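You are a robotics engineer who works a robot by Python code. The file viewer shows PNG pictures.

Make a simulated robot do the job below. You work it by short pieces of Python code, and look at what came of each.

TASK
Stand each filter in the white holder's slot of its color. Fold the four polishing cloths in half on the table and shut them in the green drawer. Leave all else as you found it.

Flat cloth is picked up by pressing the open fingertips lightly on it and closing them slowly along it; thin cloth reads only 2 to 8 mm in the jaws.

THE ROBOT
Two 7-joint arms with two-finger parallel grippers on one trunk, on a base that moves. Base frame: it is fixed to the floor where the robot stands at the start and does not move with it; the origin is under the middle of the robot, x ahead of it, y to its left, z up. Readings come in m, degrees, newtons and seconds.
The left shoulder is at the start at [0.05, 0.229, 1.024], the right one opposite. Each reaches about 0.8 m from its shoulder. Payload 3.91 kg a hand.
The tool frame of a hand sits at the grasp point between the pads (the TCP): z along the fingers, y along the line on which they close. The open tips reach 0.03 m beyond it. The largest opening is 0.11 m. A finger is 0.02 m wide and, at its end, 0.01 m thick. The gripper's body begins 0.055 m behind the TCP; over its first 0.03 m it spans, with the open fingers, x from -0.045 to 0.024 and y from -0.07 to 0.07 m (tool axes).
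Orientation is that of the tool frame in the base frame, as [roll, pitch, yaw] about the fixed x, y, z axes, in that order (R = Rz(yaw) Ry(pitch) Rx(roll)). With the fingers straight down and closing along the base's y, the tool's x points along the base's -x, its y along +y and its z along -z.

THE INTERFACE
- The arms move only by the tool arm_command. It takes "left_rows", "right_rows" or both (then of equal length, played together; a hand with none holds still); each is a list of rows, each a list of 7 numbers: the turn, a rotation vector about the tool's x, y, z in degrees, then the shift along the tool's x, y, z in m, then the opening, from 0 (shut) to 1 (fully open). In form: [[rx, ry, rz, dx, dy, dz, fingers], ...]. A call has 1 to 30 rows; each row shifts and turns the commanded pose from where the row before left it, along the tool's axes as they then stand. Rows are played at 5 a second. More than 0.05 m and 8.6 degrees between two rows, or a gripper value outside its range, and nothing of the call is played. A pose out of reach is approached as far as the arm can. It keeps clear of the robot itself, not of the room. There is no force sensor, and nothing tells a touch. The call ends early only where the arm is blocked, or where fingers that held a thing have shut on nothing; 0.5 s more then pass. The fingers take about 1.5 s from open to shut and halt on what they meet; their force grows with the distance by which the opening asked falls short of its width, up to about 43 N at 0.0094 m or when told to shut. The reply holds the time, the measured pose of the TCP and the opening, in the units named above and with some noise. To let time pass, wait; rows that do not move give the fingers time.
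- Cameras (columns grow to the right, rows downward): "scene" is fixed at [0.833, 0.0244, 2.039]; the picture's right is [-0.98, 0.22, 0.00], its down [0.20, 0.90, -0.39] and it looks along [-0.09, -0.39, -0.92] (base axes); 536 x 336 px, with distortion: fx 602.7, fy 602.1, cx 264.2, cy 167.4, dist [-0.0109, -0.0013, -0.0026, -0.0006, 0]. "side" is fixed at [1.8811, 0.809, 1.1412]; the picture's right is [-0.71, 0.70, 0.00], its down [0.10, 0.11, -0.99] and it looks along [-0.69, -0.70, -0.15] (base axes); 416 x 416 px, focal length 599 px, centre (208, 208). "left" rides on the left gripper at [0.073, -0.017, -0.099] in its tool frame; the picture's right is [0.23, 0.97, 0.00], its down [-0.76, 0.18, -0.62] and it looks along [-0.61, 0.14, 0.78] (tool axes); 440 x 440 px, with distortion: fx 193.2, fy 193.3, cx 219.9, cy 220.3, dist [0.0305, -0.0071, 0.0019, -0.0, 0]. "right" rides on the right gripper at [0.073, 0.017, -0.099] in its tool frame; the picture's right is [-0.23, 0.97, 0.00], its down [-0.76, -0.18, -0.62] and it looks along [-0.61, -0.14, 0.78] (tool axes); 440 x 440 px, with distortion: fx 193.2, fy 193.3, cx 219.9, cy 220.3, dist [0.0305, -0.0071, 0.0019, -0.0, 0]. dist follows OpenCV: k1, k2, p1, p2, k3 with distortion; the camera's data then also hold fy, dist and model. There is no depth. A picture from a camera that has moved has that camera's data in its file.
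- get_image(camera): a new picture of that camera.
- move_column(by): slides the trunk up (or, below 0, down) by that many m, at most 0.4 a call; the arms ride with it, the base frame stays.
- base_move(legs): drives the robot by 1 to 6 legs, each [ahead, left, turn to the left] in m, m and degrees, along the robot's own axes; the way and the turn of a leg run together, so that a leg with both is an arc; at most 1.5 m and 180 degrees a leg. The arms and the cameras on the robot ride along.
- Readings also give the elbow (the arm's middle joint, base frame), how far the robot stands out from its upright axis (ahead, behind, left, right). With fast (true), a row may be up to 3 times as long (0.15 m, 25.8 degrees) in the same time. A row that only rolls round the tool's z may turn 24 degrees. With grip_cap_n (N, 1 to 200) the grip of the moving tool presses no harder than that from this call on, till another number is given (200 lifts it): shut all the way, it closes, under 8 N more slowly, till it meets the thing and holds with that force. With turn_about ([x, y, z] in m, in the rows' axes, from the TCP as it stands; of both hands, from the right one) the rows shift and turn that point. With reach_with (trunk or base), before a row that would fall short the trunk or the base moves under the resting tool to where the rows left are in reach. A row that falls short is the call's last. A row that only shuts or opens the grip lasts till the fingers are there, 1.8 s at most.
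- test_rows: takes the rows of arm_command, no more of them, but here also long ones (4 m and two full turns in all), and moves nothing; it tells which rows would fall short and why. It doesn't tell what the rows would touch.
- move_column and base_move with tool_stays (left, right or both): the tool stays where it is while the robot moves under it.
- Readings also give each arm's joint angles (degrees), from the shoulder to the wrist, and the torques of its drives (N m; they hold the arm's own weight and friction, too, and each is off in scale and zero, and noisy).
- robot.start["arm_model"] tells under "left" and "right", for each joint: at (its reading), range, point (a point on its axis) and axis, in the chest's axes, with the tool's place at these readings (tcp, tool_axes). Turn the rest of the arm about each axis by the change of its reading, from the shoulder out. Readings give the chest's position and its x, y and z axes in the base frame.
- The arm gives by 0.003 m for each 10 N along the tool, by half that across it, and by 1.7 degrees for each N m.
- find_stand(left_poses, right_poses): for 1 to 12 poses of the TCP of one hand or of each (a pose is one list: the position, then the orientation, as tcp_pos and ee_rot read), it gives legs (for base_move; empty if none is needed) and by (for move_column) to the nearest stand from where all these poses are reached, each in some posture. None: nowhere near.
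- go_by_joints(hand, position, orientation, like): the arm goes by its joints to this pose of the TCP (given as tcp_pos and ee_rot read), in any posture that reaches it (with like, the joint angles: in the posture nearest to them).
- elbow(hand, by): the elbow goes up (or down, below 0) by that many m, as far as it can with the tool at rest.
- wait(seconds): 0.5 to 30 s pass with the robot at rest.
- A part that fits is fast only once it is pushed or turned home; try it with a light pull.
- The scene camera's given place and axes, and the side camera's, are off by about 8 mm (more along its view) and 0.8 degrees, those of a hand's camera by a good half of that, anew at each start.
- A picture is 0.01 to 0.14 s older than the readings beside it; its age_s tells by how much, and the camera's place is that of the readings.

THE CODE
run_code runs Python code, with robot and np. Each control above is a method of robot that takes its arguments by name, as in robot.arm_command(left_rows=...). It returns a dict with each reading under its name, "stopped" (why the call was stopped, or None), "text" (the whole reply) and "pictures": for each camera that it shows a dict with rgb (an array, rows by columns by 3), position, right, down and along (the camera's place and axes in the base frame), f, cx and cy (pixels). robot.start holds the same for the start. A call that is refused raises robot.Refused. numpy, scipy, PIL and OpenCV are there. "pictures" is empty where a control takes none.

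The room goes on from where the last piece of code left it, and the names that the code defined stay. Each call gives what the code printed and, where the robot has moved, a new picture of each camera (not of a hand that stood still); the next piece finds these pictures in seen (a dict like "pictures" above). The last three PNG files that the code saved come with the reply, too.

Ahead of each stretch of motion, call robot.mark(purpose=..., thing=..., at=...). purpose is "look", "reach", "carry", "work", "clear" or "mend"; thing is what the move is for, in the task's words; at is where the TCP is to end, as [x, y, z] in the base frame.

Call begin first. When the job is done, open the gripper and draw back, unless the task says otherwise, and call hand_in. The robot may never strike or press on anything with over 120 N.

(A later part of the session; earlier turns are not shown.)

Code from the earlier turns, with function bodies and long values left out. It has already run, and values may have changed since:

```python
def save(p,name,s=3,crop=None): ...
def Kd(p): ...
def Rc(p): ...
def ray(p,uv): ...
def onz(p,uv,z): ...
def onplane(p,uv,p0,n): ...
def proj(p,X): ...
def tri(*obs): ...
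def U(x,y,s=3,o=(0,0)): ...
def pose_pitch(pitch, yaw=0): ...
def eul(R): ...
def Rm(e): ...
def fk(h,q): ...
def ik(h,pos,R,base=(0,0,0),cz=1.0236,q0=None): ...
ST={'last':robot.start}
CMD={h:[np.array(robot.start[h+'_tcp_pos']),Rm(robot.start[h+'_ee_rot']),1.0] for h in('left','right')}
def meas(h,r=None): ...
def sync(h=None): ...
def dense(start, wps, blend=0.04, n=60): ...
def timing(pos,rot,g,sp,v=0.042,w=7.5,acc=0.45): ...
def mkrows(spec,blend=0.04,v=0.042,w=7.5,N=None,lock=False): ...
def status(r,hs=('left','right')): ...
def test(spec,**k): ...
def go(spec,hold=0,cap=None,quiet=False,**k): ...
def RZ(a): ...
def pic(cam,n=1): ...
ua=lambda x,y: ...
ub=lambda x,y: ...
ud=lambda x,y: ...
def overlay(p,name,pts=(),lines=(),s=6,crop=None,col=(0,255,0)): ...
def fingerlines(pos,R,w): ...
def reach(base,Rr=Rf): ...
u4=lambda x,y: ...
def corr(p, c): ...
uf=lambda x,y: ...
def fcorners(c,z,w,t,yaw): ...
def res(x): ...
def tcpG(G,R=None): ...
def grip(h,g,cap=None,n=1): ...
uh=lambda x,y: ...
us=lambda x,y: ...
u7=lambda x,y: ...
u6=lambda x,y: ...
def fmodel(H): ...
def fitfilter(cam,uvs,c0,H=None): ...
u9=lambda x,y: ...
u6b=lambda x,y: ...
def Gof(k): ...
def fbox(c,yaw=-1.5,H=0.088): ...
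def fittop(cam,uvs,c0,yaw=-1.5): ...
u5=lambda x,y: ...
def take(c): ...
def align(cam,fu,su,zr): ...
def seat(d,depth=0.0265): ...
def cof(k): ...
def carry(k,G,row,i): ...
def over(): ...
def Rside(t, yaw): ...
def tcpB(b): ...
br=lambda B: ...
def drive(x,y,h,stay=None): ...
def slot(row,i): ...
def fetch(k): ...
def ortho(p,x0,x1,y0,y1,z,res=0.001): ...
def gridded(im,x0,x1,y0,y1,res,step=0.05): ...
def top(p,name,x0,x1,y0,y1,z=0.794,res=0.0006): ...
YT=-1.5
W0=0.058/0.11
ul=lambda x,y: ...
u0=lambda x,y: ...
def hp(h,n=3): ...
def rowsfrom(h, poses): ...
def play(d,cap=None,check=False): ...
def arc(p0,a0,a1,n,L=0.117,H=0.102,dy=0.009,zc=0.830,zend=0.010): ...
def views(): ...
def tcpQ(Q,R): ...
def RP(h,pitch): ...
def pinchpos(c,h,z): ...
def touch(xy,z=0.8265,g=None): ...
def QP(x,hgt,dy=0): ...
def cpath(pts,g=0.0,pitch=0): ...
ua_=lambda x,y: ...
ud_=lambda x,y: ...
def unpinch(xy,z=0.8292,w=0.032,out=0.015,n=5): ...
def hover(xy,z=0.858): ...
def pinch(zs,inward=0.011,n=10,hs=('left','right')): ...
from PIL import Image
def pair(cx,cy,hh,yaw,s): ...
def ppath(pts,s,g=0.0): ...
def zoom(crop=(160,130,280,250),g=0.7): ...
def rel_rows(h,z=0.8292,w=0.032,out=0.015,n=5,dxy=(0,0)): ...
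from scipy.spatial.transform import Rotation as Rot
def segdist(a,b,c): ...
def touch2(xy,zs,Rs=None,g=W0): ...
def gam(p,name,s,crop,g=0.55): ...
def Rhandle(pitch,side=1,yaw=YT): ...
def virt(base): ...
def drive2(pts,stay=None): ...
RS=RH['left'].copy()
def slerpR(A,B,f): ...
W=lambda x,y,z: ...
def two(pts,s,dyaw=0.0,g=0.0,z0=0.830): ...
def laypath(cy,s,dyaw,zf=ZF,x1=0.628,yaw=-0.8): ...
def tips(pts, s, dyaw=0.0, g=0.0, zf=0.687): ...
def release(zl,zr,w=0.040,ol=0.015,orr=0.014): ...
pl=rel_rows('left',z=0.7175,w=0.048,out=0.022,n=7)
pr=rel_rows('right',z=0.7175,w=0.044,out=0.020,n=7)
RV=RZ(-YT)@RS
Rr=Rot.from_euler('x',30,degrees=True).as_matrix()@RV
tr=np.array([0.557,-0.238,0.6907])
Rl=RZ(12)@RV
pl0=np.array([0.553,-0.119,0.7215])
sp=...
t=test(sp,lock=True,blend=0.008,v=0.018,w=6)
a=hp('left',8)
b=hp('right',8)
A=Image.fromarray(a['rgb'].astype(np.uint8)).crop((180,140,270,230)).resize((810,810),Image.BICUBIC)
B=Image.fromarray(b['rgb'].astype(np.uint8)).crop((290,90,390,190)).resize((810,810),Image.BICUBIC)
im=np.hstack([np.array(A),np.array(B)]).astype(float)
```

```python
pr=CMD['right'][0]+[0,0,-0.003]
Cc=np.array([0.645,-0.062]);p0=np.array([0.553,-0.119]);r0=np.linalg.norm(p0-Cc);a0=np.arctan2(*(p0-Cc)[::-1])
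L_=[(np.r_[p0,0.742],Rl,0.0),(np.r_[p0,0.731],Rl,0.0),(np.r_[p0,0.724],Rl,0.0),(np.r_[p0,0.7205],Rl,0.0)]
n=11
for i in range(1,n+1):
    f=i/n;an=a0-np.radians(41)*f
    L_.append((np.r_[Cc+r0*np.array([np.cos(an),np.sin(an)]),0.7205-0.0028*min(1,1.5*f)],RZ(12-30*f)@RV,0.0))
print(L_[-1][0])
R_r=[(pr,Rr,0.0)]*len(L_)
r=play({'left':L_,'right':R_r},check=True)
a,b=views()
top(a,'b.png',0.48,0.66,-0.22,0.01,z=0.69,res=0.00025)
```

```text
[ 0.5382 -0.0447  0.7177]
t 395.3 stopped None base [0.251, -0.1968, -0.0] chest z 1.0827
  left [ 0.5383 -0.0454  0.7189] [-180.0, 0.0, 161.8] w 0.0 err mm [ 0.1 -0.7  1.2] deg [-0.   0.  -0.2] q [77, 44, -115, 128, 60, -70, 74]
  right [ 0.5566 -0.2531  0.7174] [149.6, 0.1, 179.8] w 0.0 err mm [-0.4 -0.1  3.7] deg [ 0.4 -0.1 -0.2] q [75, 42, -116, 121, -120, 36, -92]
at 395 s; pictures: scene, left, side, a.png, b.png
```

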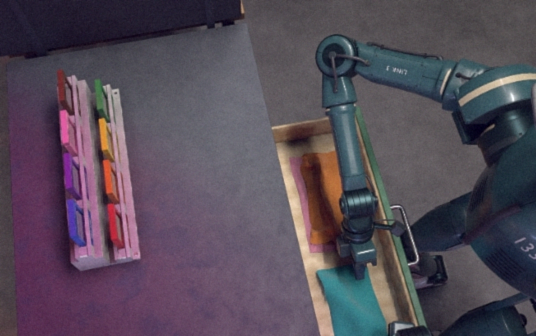

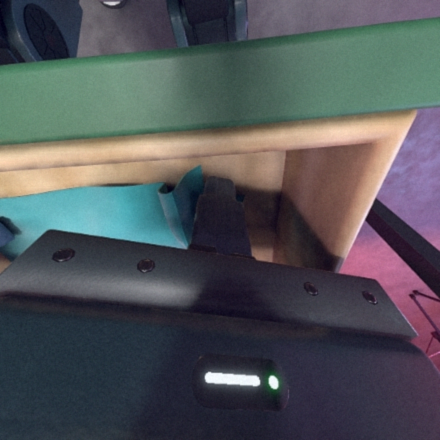

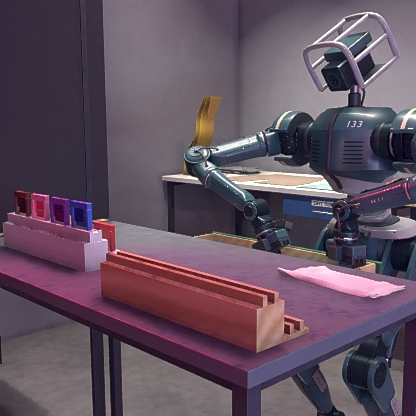

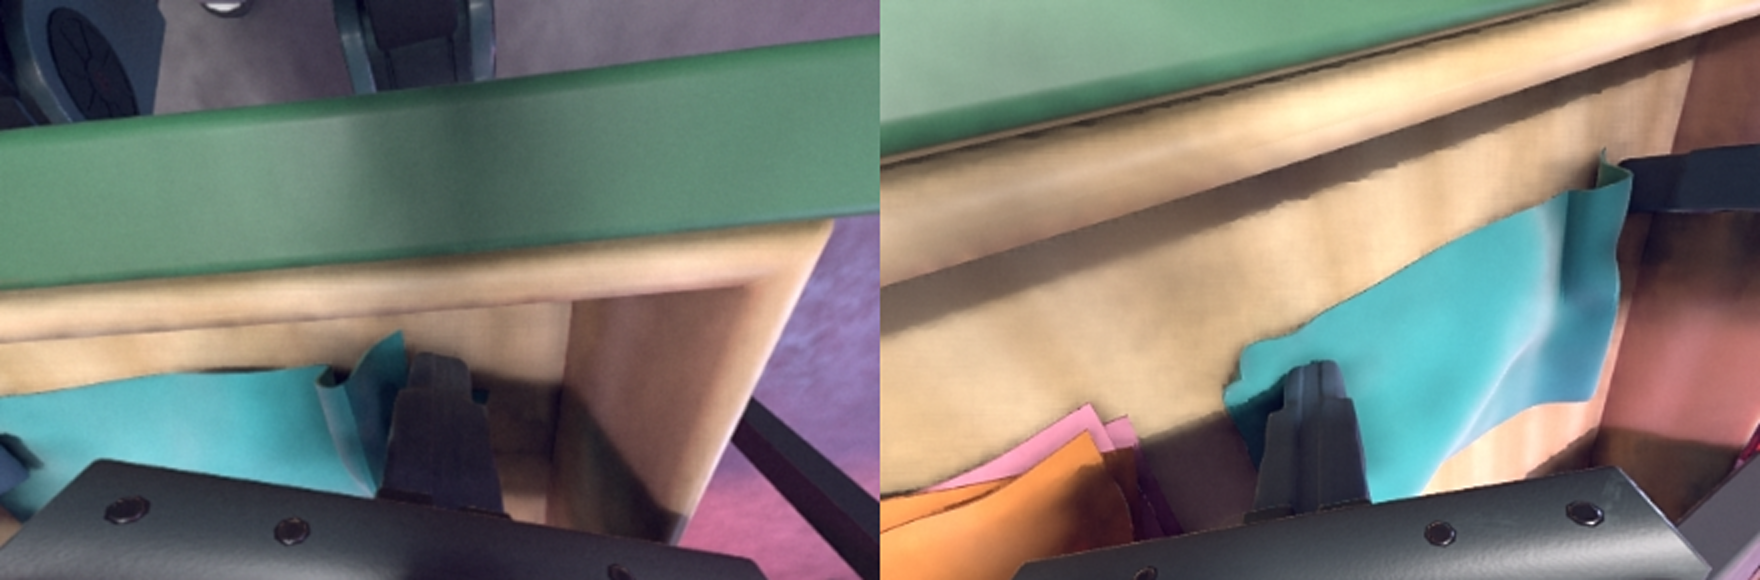

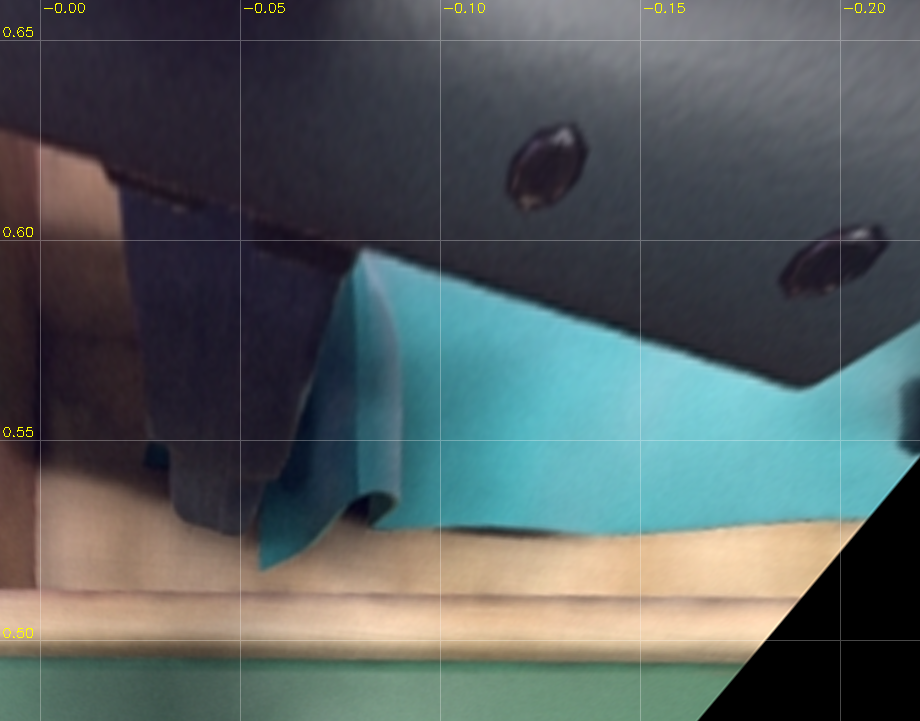

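```python
import inspect
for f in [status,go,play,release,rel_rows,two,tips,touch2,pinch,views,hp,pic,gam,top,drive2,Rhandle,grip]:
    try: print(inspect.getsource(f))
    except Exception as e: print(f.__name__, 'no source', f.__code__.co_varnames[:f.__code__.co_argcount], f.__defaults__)
print(CMD)
status()
```

```text
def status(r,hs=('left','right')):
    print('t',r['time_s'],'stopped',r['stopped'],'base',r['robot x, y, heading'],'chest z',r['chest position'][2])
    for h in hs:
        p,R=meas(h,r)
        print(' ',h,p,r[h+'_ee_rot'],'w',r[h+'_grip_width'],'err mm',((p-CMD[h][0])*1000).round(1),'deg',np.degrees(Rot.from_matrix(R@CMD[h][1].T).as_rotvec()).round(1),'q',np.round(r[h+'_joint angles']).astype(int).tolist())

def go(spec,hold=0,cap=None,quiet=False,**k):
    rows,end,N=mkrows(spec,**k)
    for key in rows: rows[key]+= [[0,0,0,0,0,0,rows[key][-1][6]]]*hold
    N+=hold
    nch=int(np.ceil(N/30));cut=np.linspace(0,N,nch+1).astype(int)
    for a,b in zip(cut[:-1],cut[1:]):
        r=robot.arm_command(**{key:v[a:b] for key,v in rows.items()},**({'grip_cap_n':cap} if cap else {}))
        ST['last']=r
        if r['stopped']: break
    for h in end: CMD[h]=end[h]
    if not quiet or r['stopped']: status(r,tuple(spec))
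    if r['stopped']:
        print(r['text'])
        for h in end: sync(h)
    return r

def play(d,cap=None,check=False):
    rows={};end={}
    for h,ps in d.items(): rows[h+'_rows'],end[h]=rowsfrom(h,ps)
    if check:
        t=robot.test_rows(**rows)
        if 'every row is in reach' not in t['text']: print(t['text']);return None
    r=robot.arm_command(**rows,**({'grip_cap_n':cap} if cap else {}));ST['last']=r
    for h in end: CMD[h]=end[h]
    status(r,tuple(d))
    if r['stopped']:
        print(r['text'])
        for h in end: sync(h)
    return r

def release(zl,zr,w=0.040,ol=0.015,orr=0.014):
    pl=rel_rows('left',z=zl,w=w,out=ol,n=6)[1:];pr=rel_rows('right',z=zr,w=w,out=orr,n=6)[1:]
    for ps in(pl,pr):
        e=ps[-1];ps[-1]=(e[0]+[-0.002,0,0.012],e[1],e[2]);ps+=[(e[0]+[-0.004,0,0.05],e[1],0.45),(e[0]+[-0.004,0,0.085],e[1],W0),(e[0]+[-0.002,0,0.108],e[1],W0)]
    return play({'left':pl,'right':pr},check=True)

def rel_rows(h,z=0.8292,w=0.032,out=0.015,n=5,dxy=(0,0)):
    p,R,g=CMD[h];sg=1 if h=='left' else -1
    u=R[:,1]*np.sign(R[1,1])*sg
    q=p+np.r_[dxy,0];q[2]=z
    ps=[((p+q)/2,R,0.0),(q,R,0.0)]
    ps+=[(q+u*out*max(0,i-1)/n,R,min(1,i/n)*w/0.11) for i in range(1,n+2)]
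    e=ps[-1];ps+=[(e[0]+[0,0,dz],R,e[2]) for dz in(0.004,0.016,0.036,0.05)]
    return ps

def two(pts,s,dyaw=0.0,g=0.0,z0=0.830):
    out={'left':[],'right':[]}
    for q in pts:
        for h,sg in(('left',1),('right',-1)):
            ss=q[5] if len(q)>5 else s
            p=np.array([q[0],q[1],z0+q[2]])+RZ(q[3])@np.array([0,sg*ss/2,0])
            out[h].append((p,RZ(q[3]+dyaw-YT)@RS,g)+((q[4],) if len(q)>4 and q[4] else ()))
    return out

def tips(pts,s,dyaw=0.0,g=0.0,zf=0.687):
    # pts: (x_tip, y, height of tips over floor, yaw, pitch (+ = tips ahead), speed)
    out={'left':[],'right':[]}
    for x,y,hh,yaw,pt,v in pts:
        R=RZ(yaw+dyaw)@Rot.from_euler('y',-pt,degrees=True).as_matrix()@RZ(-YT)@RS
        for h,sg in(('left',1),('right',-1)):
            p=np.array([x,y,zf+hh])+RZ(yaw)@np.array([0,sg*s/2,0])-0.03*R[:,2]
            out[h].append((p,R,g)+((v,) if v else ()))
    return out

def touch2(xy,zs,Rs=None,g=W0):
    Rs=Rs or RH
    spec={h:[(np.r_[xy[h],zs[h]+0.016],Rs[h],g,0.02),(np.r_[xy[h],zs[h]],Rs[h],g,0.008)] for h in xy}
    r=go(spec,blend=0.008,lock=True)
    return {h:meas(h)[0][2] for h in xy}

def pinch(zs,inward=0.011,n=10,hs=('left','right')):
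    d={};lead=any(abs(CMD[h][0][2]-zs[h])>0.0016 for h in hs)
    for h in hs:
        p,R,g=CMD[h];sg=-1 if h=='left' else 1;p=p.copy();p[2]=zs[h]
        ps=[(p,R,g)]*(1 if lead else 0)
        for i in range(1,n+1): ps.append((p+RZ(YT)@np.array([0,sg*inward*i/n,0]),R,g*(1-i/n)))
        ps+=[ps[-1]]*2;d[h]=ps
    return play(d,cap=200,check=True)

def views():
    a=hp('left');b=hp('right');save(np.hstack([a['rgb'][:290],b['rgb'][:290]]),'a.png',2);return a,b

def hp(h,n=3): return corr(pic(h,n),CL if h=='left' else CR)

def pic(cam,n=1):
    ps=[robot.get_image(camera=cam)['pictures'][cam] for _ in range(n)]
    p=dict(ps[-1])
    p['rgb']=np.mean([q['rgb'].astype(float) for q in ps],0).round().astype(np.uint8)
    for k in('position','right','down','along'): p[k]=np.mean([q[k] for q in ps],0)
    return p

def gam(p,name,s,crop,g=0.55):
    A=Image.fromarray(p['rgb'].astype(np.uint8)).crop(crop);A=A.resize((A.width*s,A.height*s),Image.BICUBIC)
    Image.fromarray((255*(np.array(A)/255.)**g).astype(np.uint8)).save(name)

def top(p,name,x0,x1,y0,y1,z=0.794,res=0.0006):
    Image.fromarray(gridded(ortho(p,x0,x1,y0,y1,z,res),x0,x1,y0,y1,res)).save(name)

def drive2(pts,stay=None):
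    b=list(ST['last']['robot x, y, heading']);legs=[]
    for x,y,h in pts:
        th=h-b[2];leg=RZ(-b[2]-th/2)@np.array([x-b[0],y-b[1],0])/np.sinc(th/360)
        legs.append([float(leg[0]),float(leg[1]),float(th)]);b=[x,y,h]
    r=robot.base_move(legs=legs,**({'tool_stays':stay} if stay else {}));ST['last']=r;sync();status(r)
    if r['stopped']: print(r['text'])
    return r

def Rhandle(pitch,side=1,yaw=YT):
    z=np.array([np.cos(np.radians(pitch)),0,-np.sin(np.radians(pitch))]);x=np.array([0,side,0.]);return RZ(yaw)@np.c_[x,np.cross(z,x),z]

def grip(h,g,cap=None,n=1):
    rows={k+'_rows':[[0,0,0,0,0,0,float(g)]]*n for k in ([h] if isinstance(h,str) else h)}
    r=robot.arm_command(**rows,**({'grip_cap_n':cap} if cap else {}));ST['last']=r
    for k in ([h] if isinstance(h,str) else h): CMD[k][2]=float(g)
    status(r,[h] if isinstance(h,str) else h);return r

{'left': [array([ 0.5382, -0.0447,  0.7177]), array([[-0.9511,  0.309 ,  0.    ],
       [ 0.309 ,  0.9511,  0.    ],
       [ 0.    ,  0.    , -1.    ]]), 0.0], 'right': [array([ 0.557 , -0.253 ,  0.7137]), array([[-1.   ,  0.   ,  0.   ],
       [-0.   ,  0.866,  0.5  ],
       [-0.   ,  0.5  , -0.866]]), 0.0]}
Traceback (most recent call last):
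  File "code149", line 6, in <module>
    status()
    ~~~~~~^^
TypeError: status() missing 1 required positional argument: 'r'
at 395 s; pictures: none, as the robot has not moved
```

```python
status(ST['last'])
a=hp('left',4);b=hp('right',4);s=pic('scene',4)
gam(a,'a.png',2,(0,0,440,440),0.7)
top(a,'b.png',0.44,0.70,-0.20,0.05,z=0.70,res=0.0004)
Image.fromarray(s['rgb']).resize((1072,672),Image.BICUBIC).save('c.png')
print(a['position'])
```

```text
t 395.3 stopped None base [0.251, -0.1968, -0.0] chest z 1.0827
  left [ 0.5383 -0.0454  0.7189] [-180.0, 0.0, 161.8] w 0.0 err mm [ 0.1 -0.7  1.2] deg [-0.   0.  -0.2] q [77, 44, -115, 128, 60, -70, 74]
  right [ 0.5566 -0.2531  0.7174] [149.6, 0.1, 179.8] w 0.0 err mm [-0.4 -0.1  3.7] deg [ 0.4 -0.1 -0.2] q [75, 42, -116, 121, -120, 36, -92]
[ 0.4665 -0.0368  0.8151]
at 395 s; pictures: a.png, b.png, c.png
```

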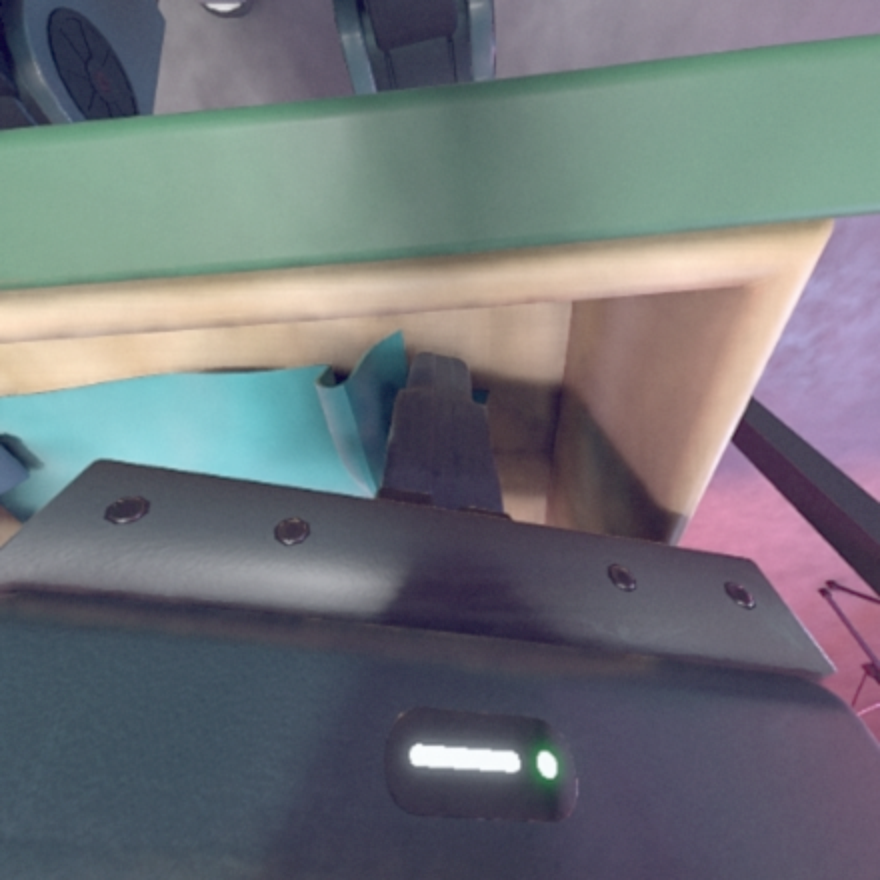

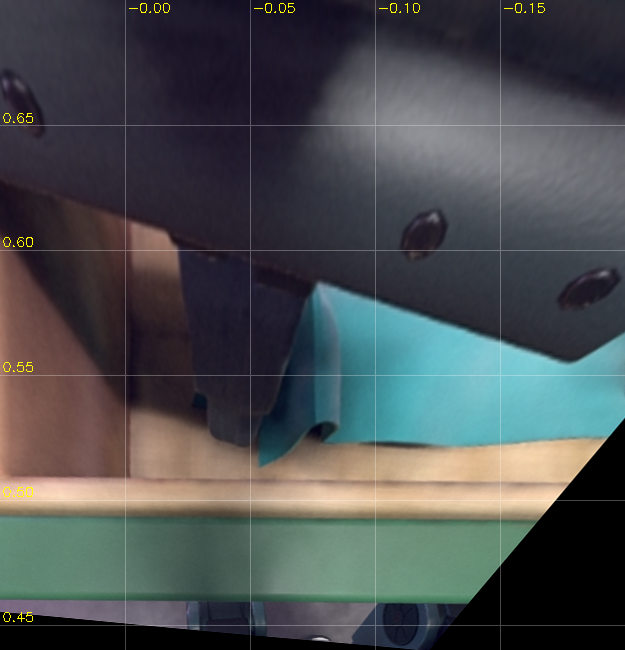

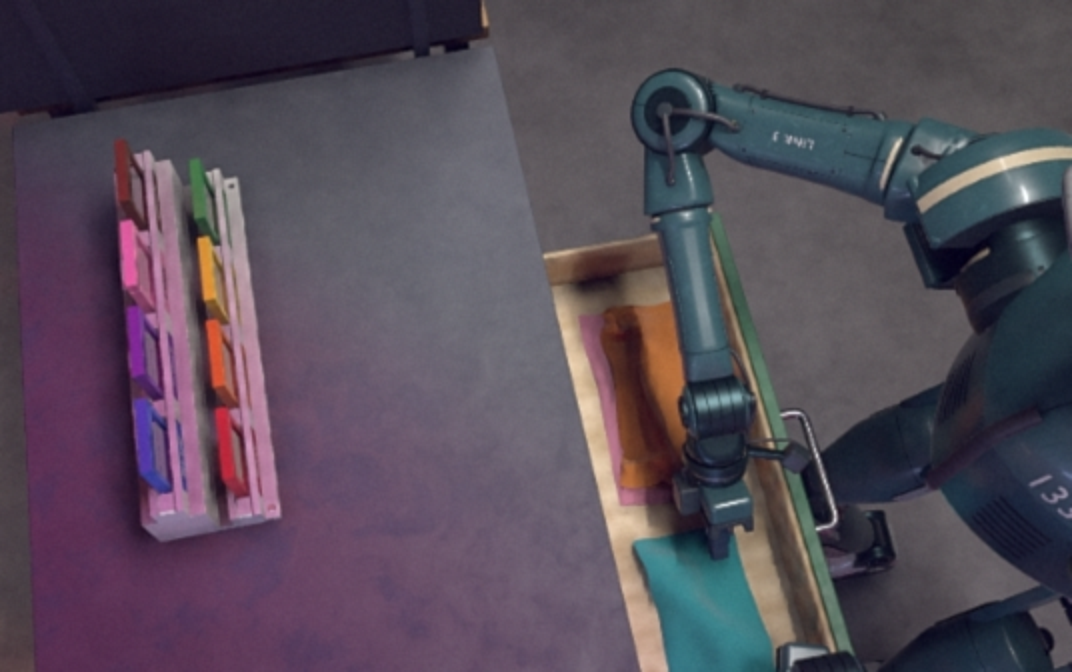

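```python
robot.mark(purpose='mend',thing='teal polishing cloth',at=[0.548,-0.06,0.76])
R=CMD['left'][1]
r=go({'left':[(np.array([0.539,-0.043,0.745]),R,0.0,0.015),(np.array([0.548,-0.058,0.765]),R,0.0,0.015)]})
a=hp('left',4);b=hp('right',4)
gam(a,'a.png',3,(60,100,340,290),0.7)
top(a,'b.png',0.48,0.66,-0.20,0.03,z=0.692,res=0.0003)
gam(b,'c.png',3,(120,60,440,300),0.7)
```

```text
t 396.6 stopped None base [0.251, -0.1968, -0.0] chest z 1.0827
  left [ 0.5481 -0.059   0.7657] [-180.0, 0.0, 162.0] w 0.0 err mm [ 0.1 -1.   0.7] deg [-0.  0. -0.] q [82, 43, -110, 130, 68, -75, 74]
at 397 s; pictures: scene, left, side, a.png, b.png, c.png
```

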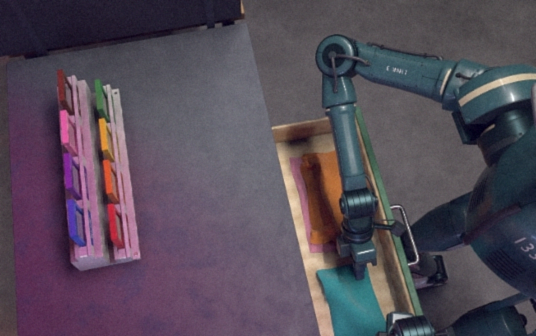

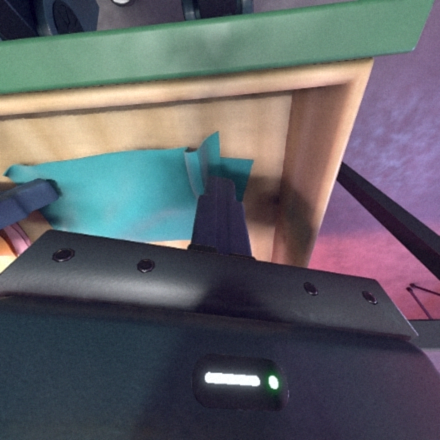

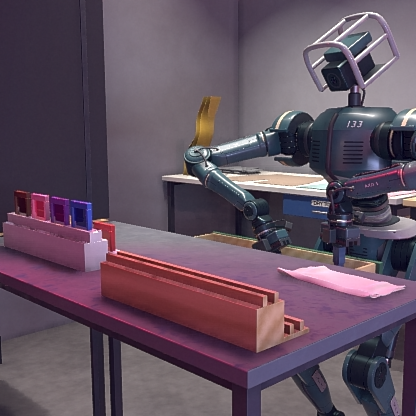

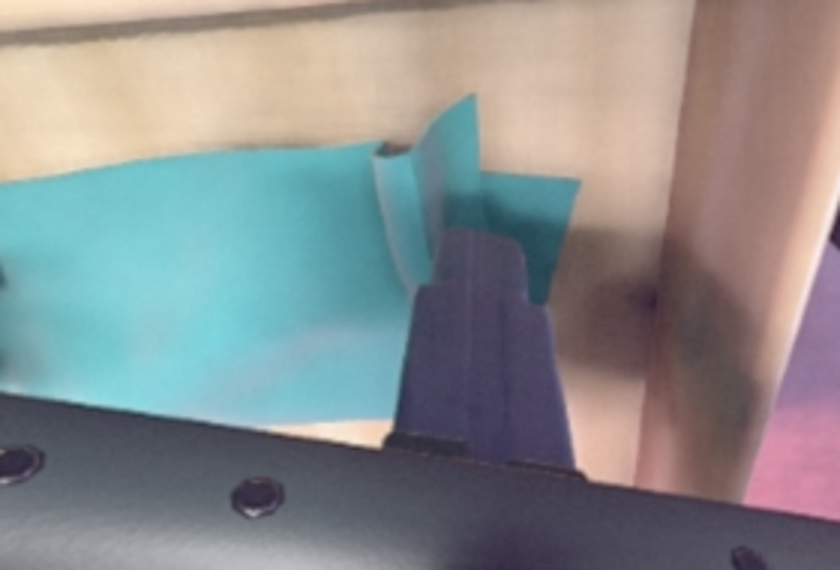

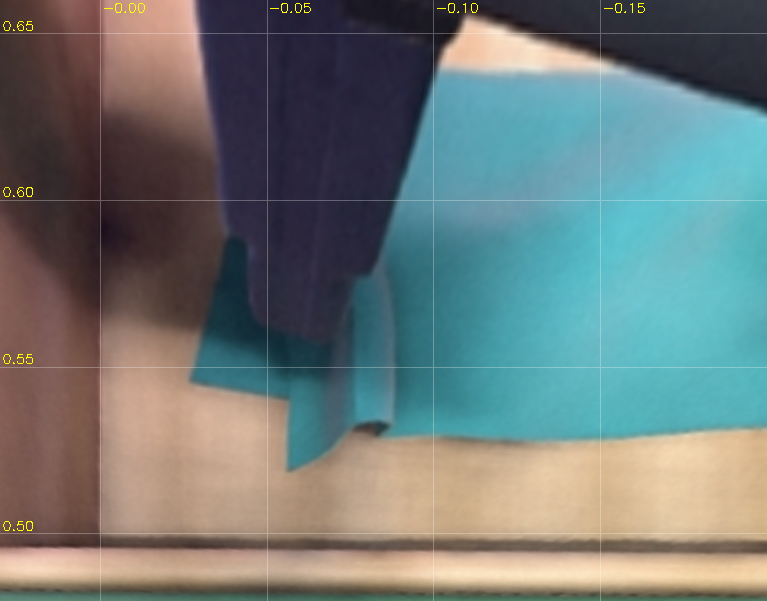

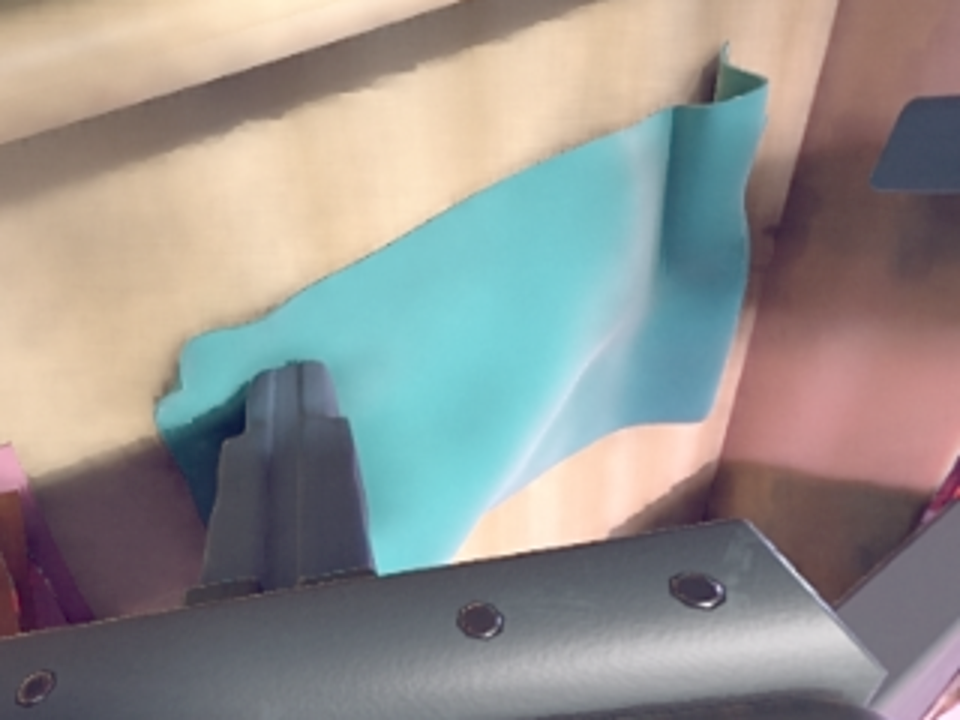

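```python
robot.mark(purpose='mend',thing='teal polishing cloth',at=[0.539,-0.031,0.717])
Rm=RZ(-10-YT)@RS
spec={'left':[(np.array([0.536,-0.0575,0.735]),Rm,0.0,0.015),(np.array([0.535,-0.0605,0.7172]),Rm,0.0,0.006)]}
t=test(spec);print(t['text'][:200])
r=go(spec,blend=0.005)
a=hp('left',3);b=hp('right',3)
gam(a,'a.png',3,(100,120,340,290),0.7)
gam(b,'c.png',3,(220,60,440,240),0.7)
```

```text
7 rows: every row is in reach
every row is in reach
t 398.1 stopped None base [0.251, -0.1968, -0.0] chest z 1.0823
Traceback (most recent call last):
  File "code152", line 5, in <module>
    r=go(spec,blend=0.005)
  File "code6", line 74, in go
    if not quiet or r['stopped']: status(r,tuple(spec))
                                  ~~~~~~^^^^^^^^^^^^^^^
  File "code6", line 57, in status
    p,R=meas(h,r)
        ~~~~^^^^^
  File "code6", line 6, in meas
    r=r or ST['last']; return np.array(r[h+'_tcp_pos']),Rm(r[h+'_ee_rot'])
                                                        ~~^^^^^^^^^^^^^^^^
TypeError: 'numpy.ndarray' object is not callable
at 398 s; pictures: scene, left, side
```

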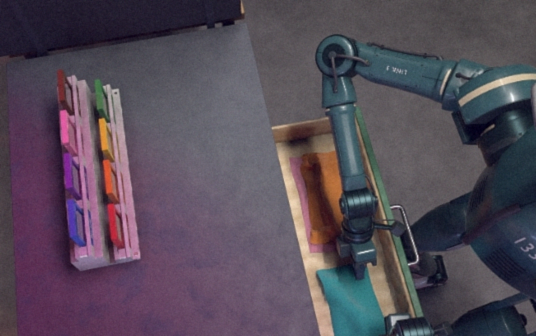

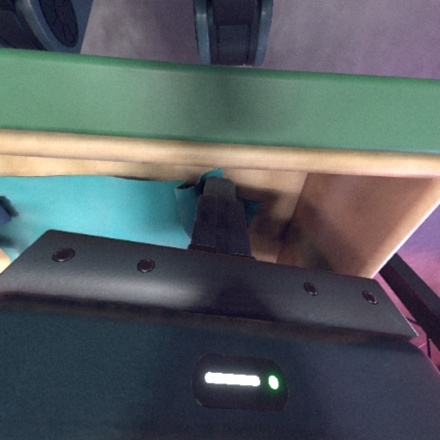

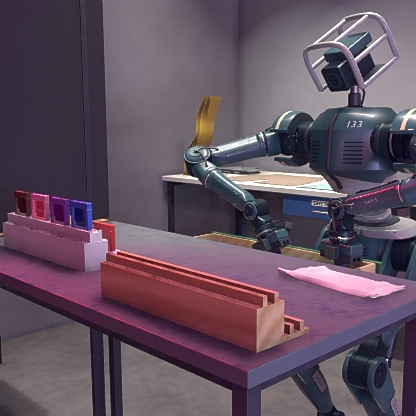

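```python
Rmend=Rm
def Rm(e): return Rot.from_euler('xyz',e,degrees=True).as_matrix()
status(ST['last'])
a=hp('left',3);b=hp('right',3)
gam(a,'a.png',4,(120,140,320,270),0.7)
gam(b,'c.png',4,(260,60,440,220),0.7)
```

```text
t 398.1 stopped None base [0.251, -0.1968, -0.0] chest z 1.0823
  left [ 0.5348 -0.0612  0.7182] [179.8, 0.0, 169.8] w 0.0 err mm [-0.2 -0.7  1. ] deg [ 0.2 -0.  -0.2] q [75, 40, -114, 127, 60, -72, 84]
  right [ 0.5567 -0.253   0.7174] [149.7, 0.1, 179.8] w 0.0 err mm [-0.3  0.   3.7] deg [ 0.3 -0.1 -0.2] q [75, 42, -116, 121, -120, 36, -92]
at 398 s; pictures: a.png, c.png
```

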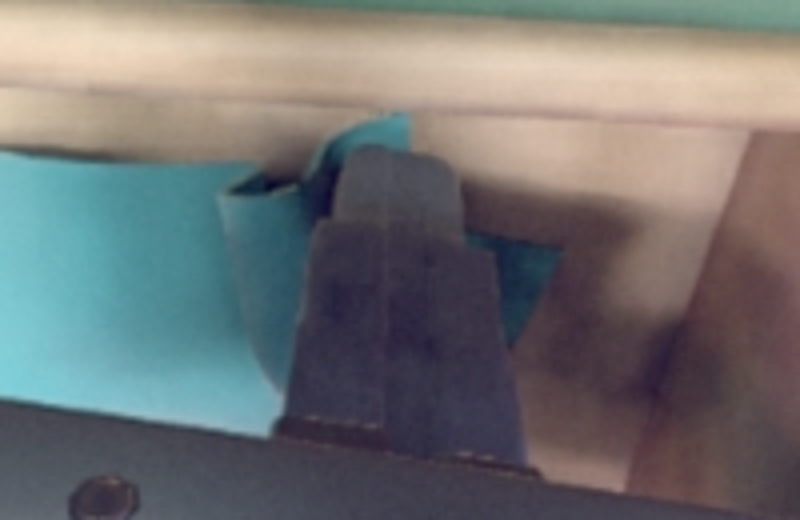

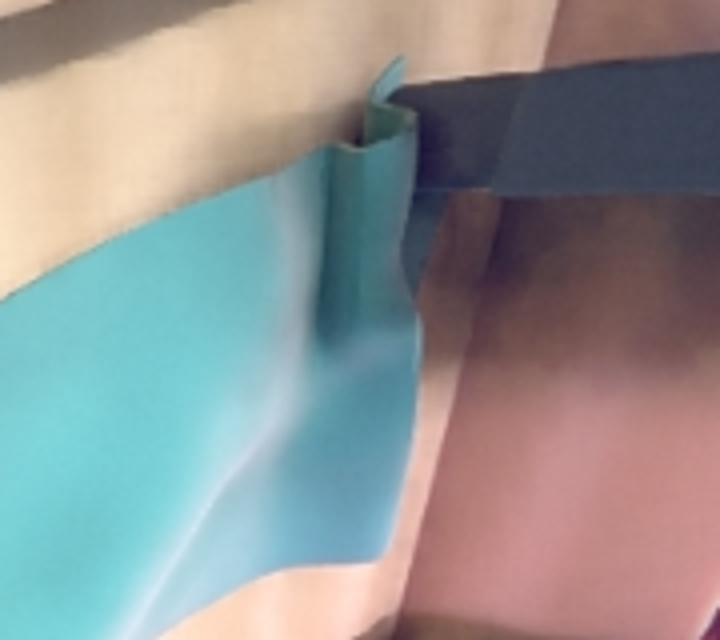

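```python
spec={'left':[(np.array([0.535,-0.058,0.7164]),Rmend,0.0,0.004),(np.array([0.536,-0.044,0.7164]),Rmend,0.0,0.005),(np.array([0.540,-0.029,0.7166]),Rmend,0.0,0.005)]}
r=go(spec,blend=0.004)
a=hp('left',3);b=hp('right',3)
gam(a,'a.png',4,(100,130,320,280),0.7)
gam(b,'c.png',3,(140,60,440,260),0.7)
```

```text
t 400.0 stopped None base [0.251, -0.1968, -0.0] chest z 1.0823
  left [ 0.5402 -0.0303  0.718 ] [179.9, 0.0, 169.8] w 0.0 err mm [ 0.2 -1.3  1.4] deg [ 0.1 -0.  -0.2] q [76, 47, -115, 128, 59, -70, 79]
at 400 s; pictures: scene, left, side, a.png, c.png
```

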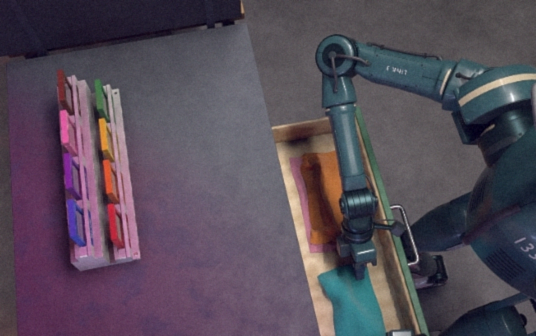

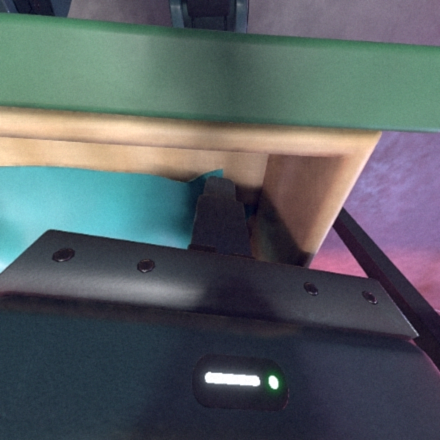

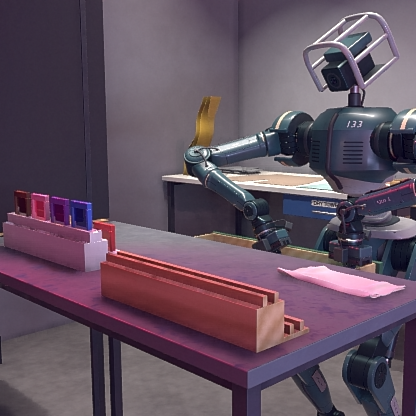

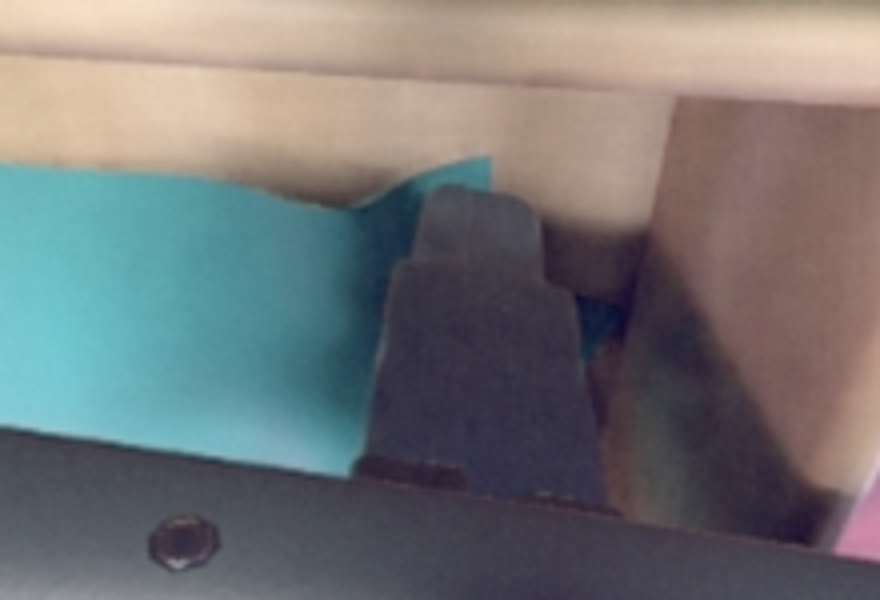

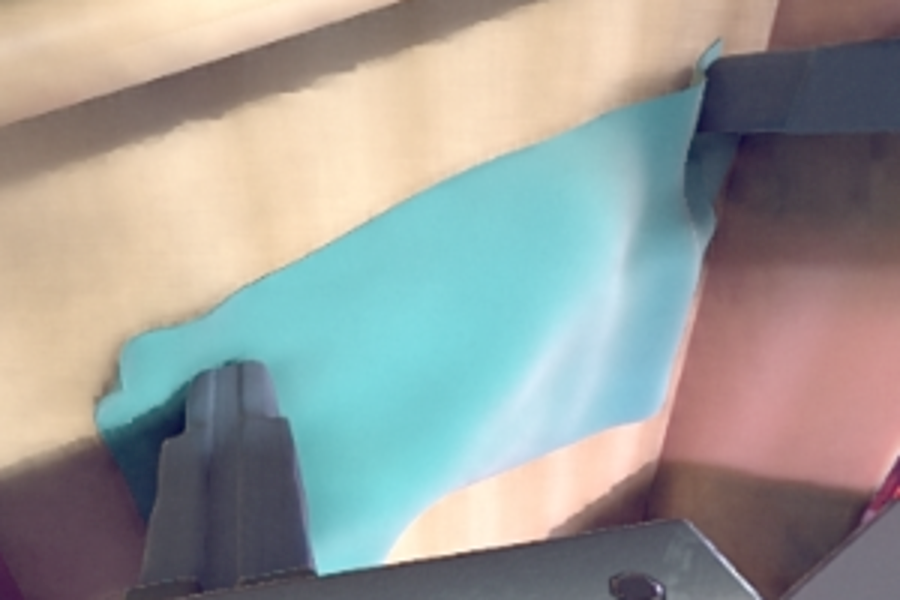

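```python
robot.mark(purpose='clear',thing='teal polishing cloth',at=[0.60,-0.07,0.87])
Rr=CMD['right'][1];pr=CMD['right'][0];pl=CMD['left'][0]
spec={'left':[(pl+[0,-0.002,0.025],Rmend,0.0,0.012),(np.array([0.56,-0.05,0.81]),slerpR(Rmend,RS,0.6),W0*0.5),(np.array([0.60,-0.07,0.87]),RS,W0)],
      'right':[(pr+[0,-0.004,0.027],Rr,0.0,0.012),(np.array([0.57,-0.256,0.81]),slerpR(Rr,RS,0.55),W0*0.5),(np.array([0.60,-0.256,0.87]),RS,W0)]}
t=test(spec,lock=True);print(t['text'][:200])
if 'every row is in reach' in t['text']:
    r=go(spec,lock=True)
    a=hp('left',3);b=hp('right',3)
    top(a,'a.png',0.48,0.70,-0.32,0.03,z=0.692,res=0.0004)
    top(b,'b.png',0.48,0.70,-0.32,0.03,z=0.692,res=0.0004)
```

```text
9 rows: every row is in reach
every row is in reach
t 402.3 stopped None base [0.251, -0.1968, -0.0] chest z 1.0825
  left [ 0.5998 -0.0708  0.8709] [-179.9, 0.0, 178.3] w 0.0581 err mm [-0.2 -0.8  0.9] deg [-0.1  0.  -0.2] q [94, 42, -98, 125, 89, -84, 82]
  right [ 0.5997 -0.2564  0.8704] [-180.0, 0.0, 178.6] w 0.0581 err mm [-0.3 -0.4  0.4] deg [-0.   0.   0.1] q [103, 26, -108, 119, -85, 74, -88]
at 402 s; pictures: scene, right, left, side, a.png, b.png
```

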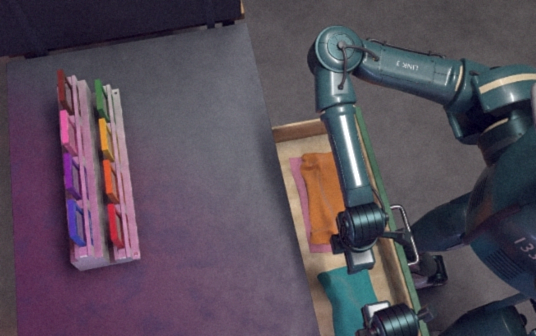

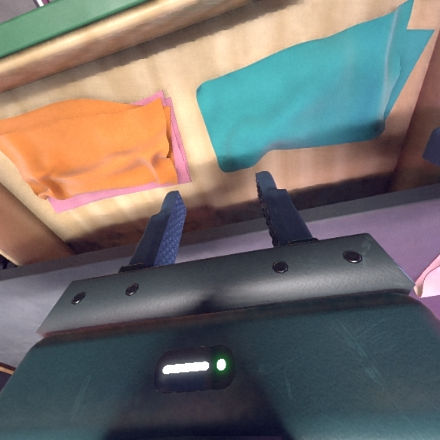

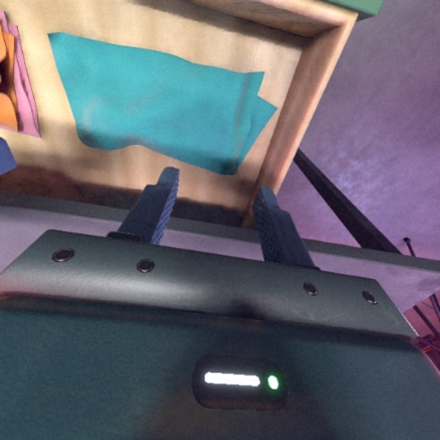

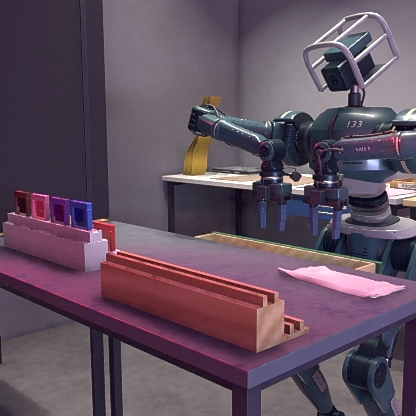

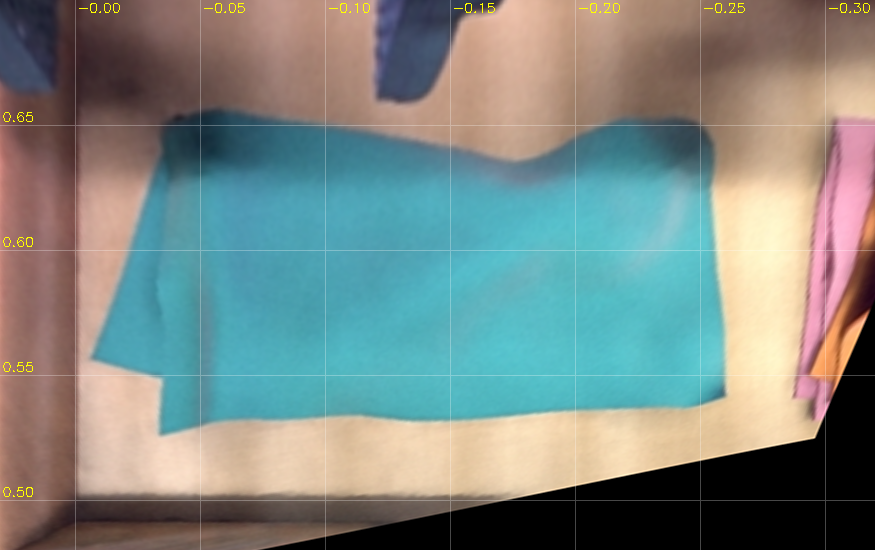

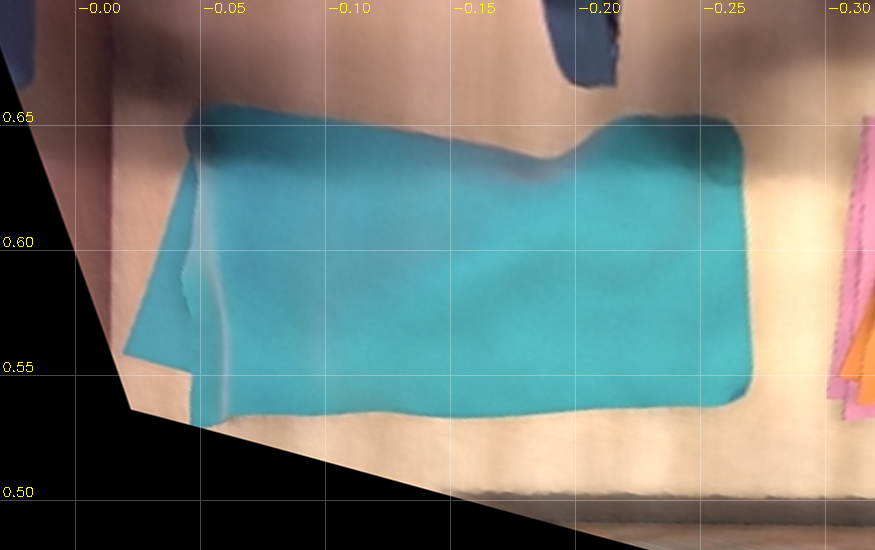

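```python
a=hp('left',5);b=hp('right',5);sd=pic('side',5)
gam(b,'a.png',4,(0,0,280,230),0.8)
gam(a,'b.png',4,(20,10,300,200),0.8)
gam(sd,'c.png',6,(260,240,416,320),0.9)
```

```text
at 402 s; pictures: a.png, b.png, c.png
```

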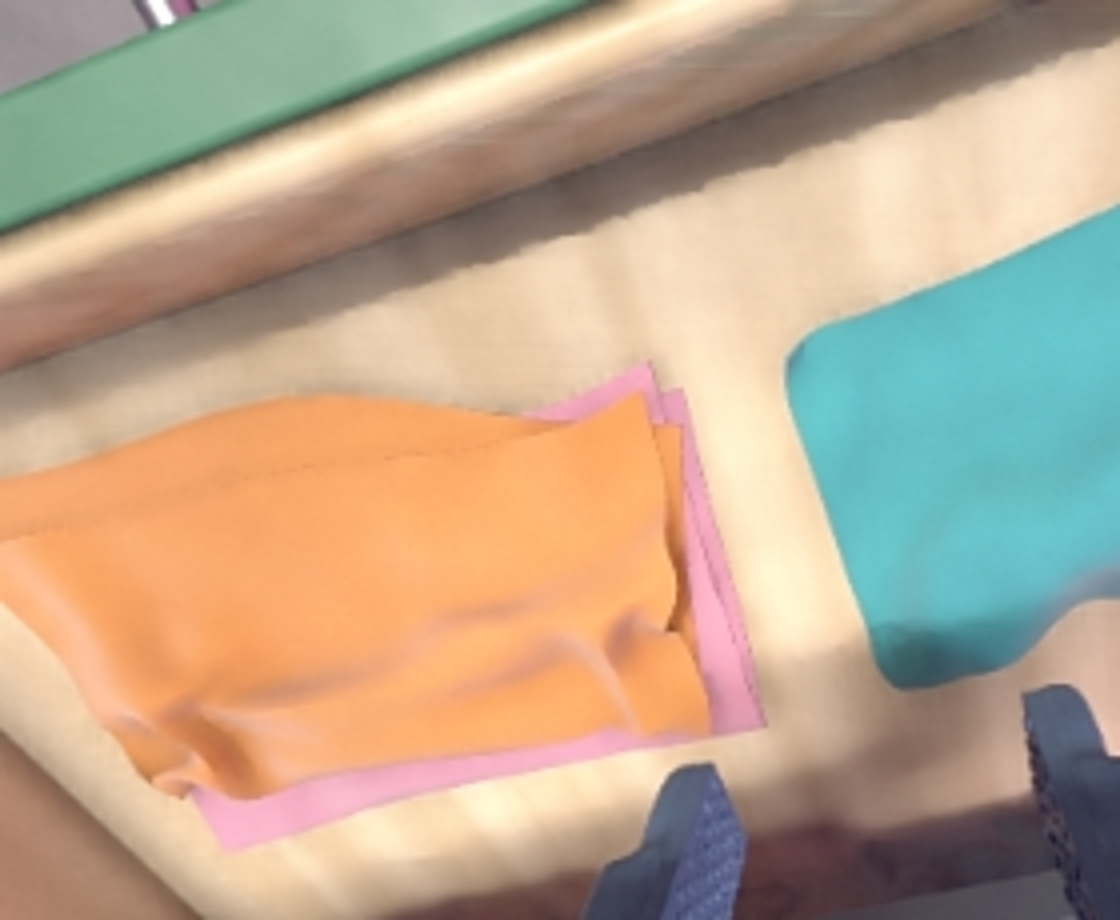

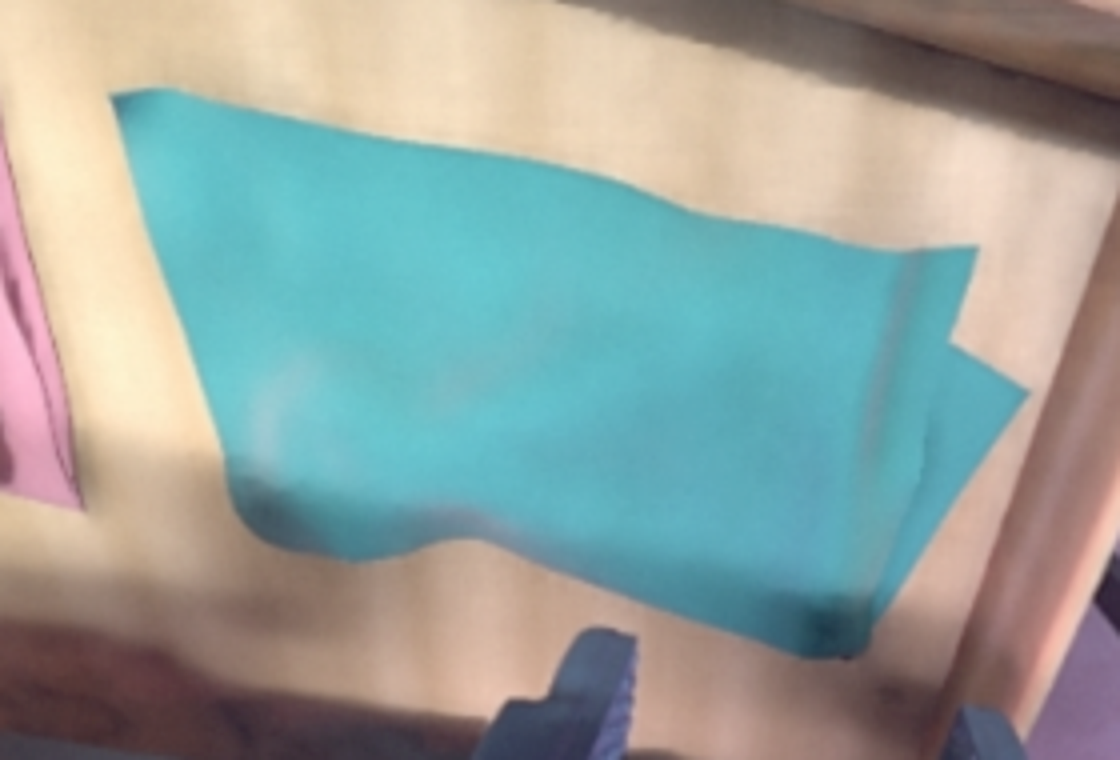

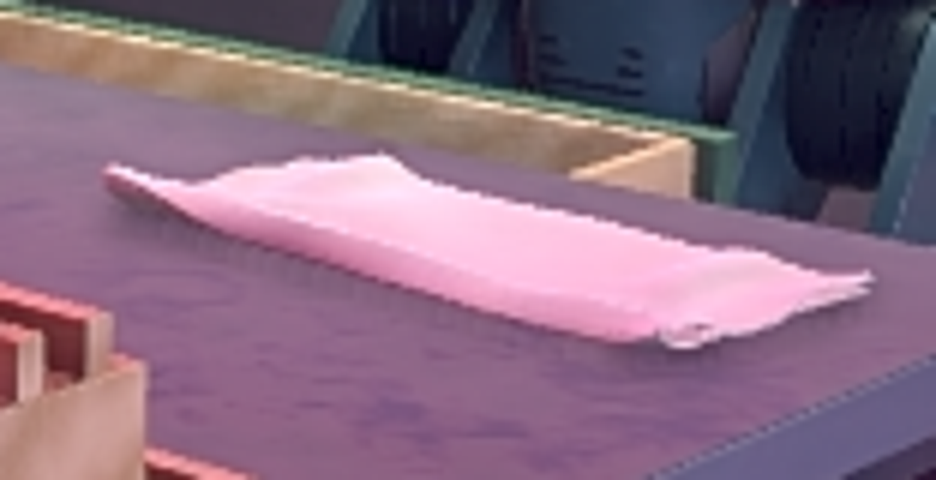

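```python
robot.mark(purpose='reach',thing='pink polishing cloth',at=[0.865,0.11,0.868])
r=drive2([(0.251,0.10,0)])
spec={'left':[(np.array([0.866,0.20,0.868]),RS,W0)],'right':[(np.array([0.852,0.025,0.868]),RS,W0)]}
t=test(spec,lock=True);print(t['text'][:400])
if 'every row is in reach' in t['text'] and not r['stopped']:
    r=go(spec,lock=True)
    a=hp('left',3);b=hp('right',3)
    top(a,'a.png',0.70,0.93,-0.05,0.30,z=0.806,res=0.0004)
    top(b,'b.png',0.70,0.93,-0.05,0.30,z=0.806,res=0.0004)
```

```text
t 405.3 stopped None base [0.2496, 0.0978, -0.2] chest z 1.0824
  left [0.6003 0.2264 0.8708] [-179.8, 0.0, 178.3] w 0.0581 err mm [0. 0. 0.] deg [0. 0. 0.] q [94, 42, -98, 125, 89, -84, 82]
  right [0.6001 0.0409 0.87  ] [-180.0, 0.0, 178.6] w 0.0581 err mm [0. 0. 0.] deg [0. 0. 0.] q [103, 26, -108, 119, -86, 74, -88]
9 rows: every row is in reach
every row is in reach
t 407.6 stopped None base [0.2496, 0.0975, -0.2] chest z 1.0821
  left [0.8653 0.1996 0.8676] [-180.0, -0.2, 178.3] w 0.0581 err mm [-0.7 -0.4 -0.4] deg [ 0.   0.2 -0.2] q [90, 9, -96, 45, 94, -86, 34]
  right [0.8517 0.0243 0.868 ] [-179.9, -0.2, 178.5] w 0.0581 err mm [-0.3 -0.7  0. ] deg [-0.1  0.2  0. ] q [94, 8, -105, 49, -78, 82, -139]
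at 408 s; pictures: scene, right, left, side, a.png, b.png
```

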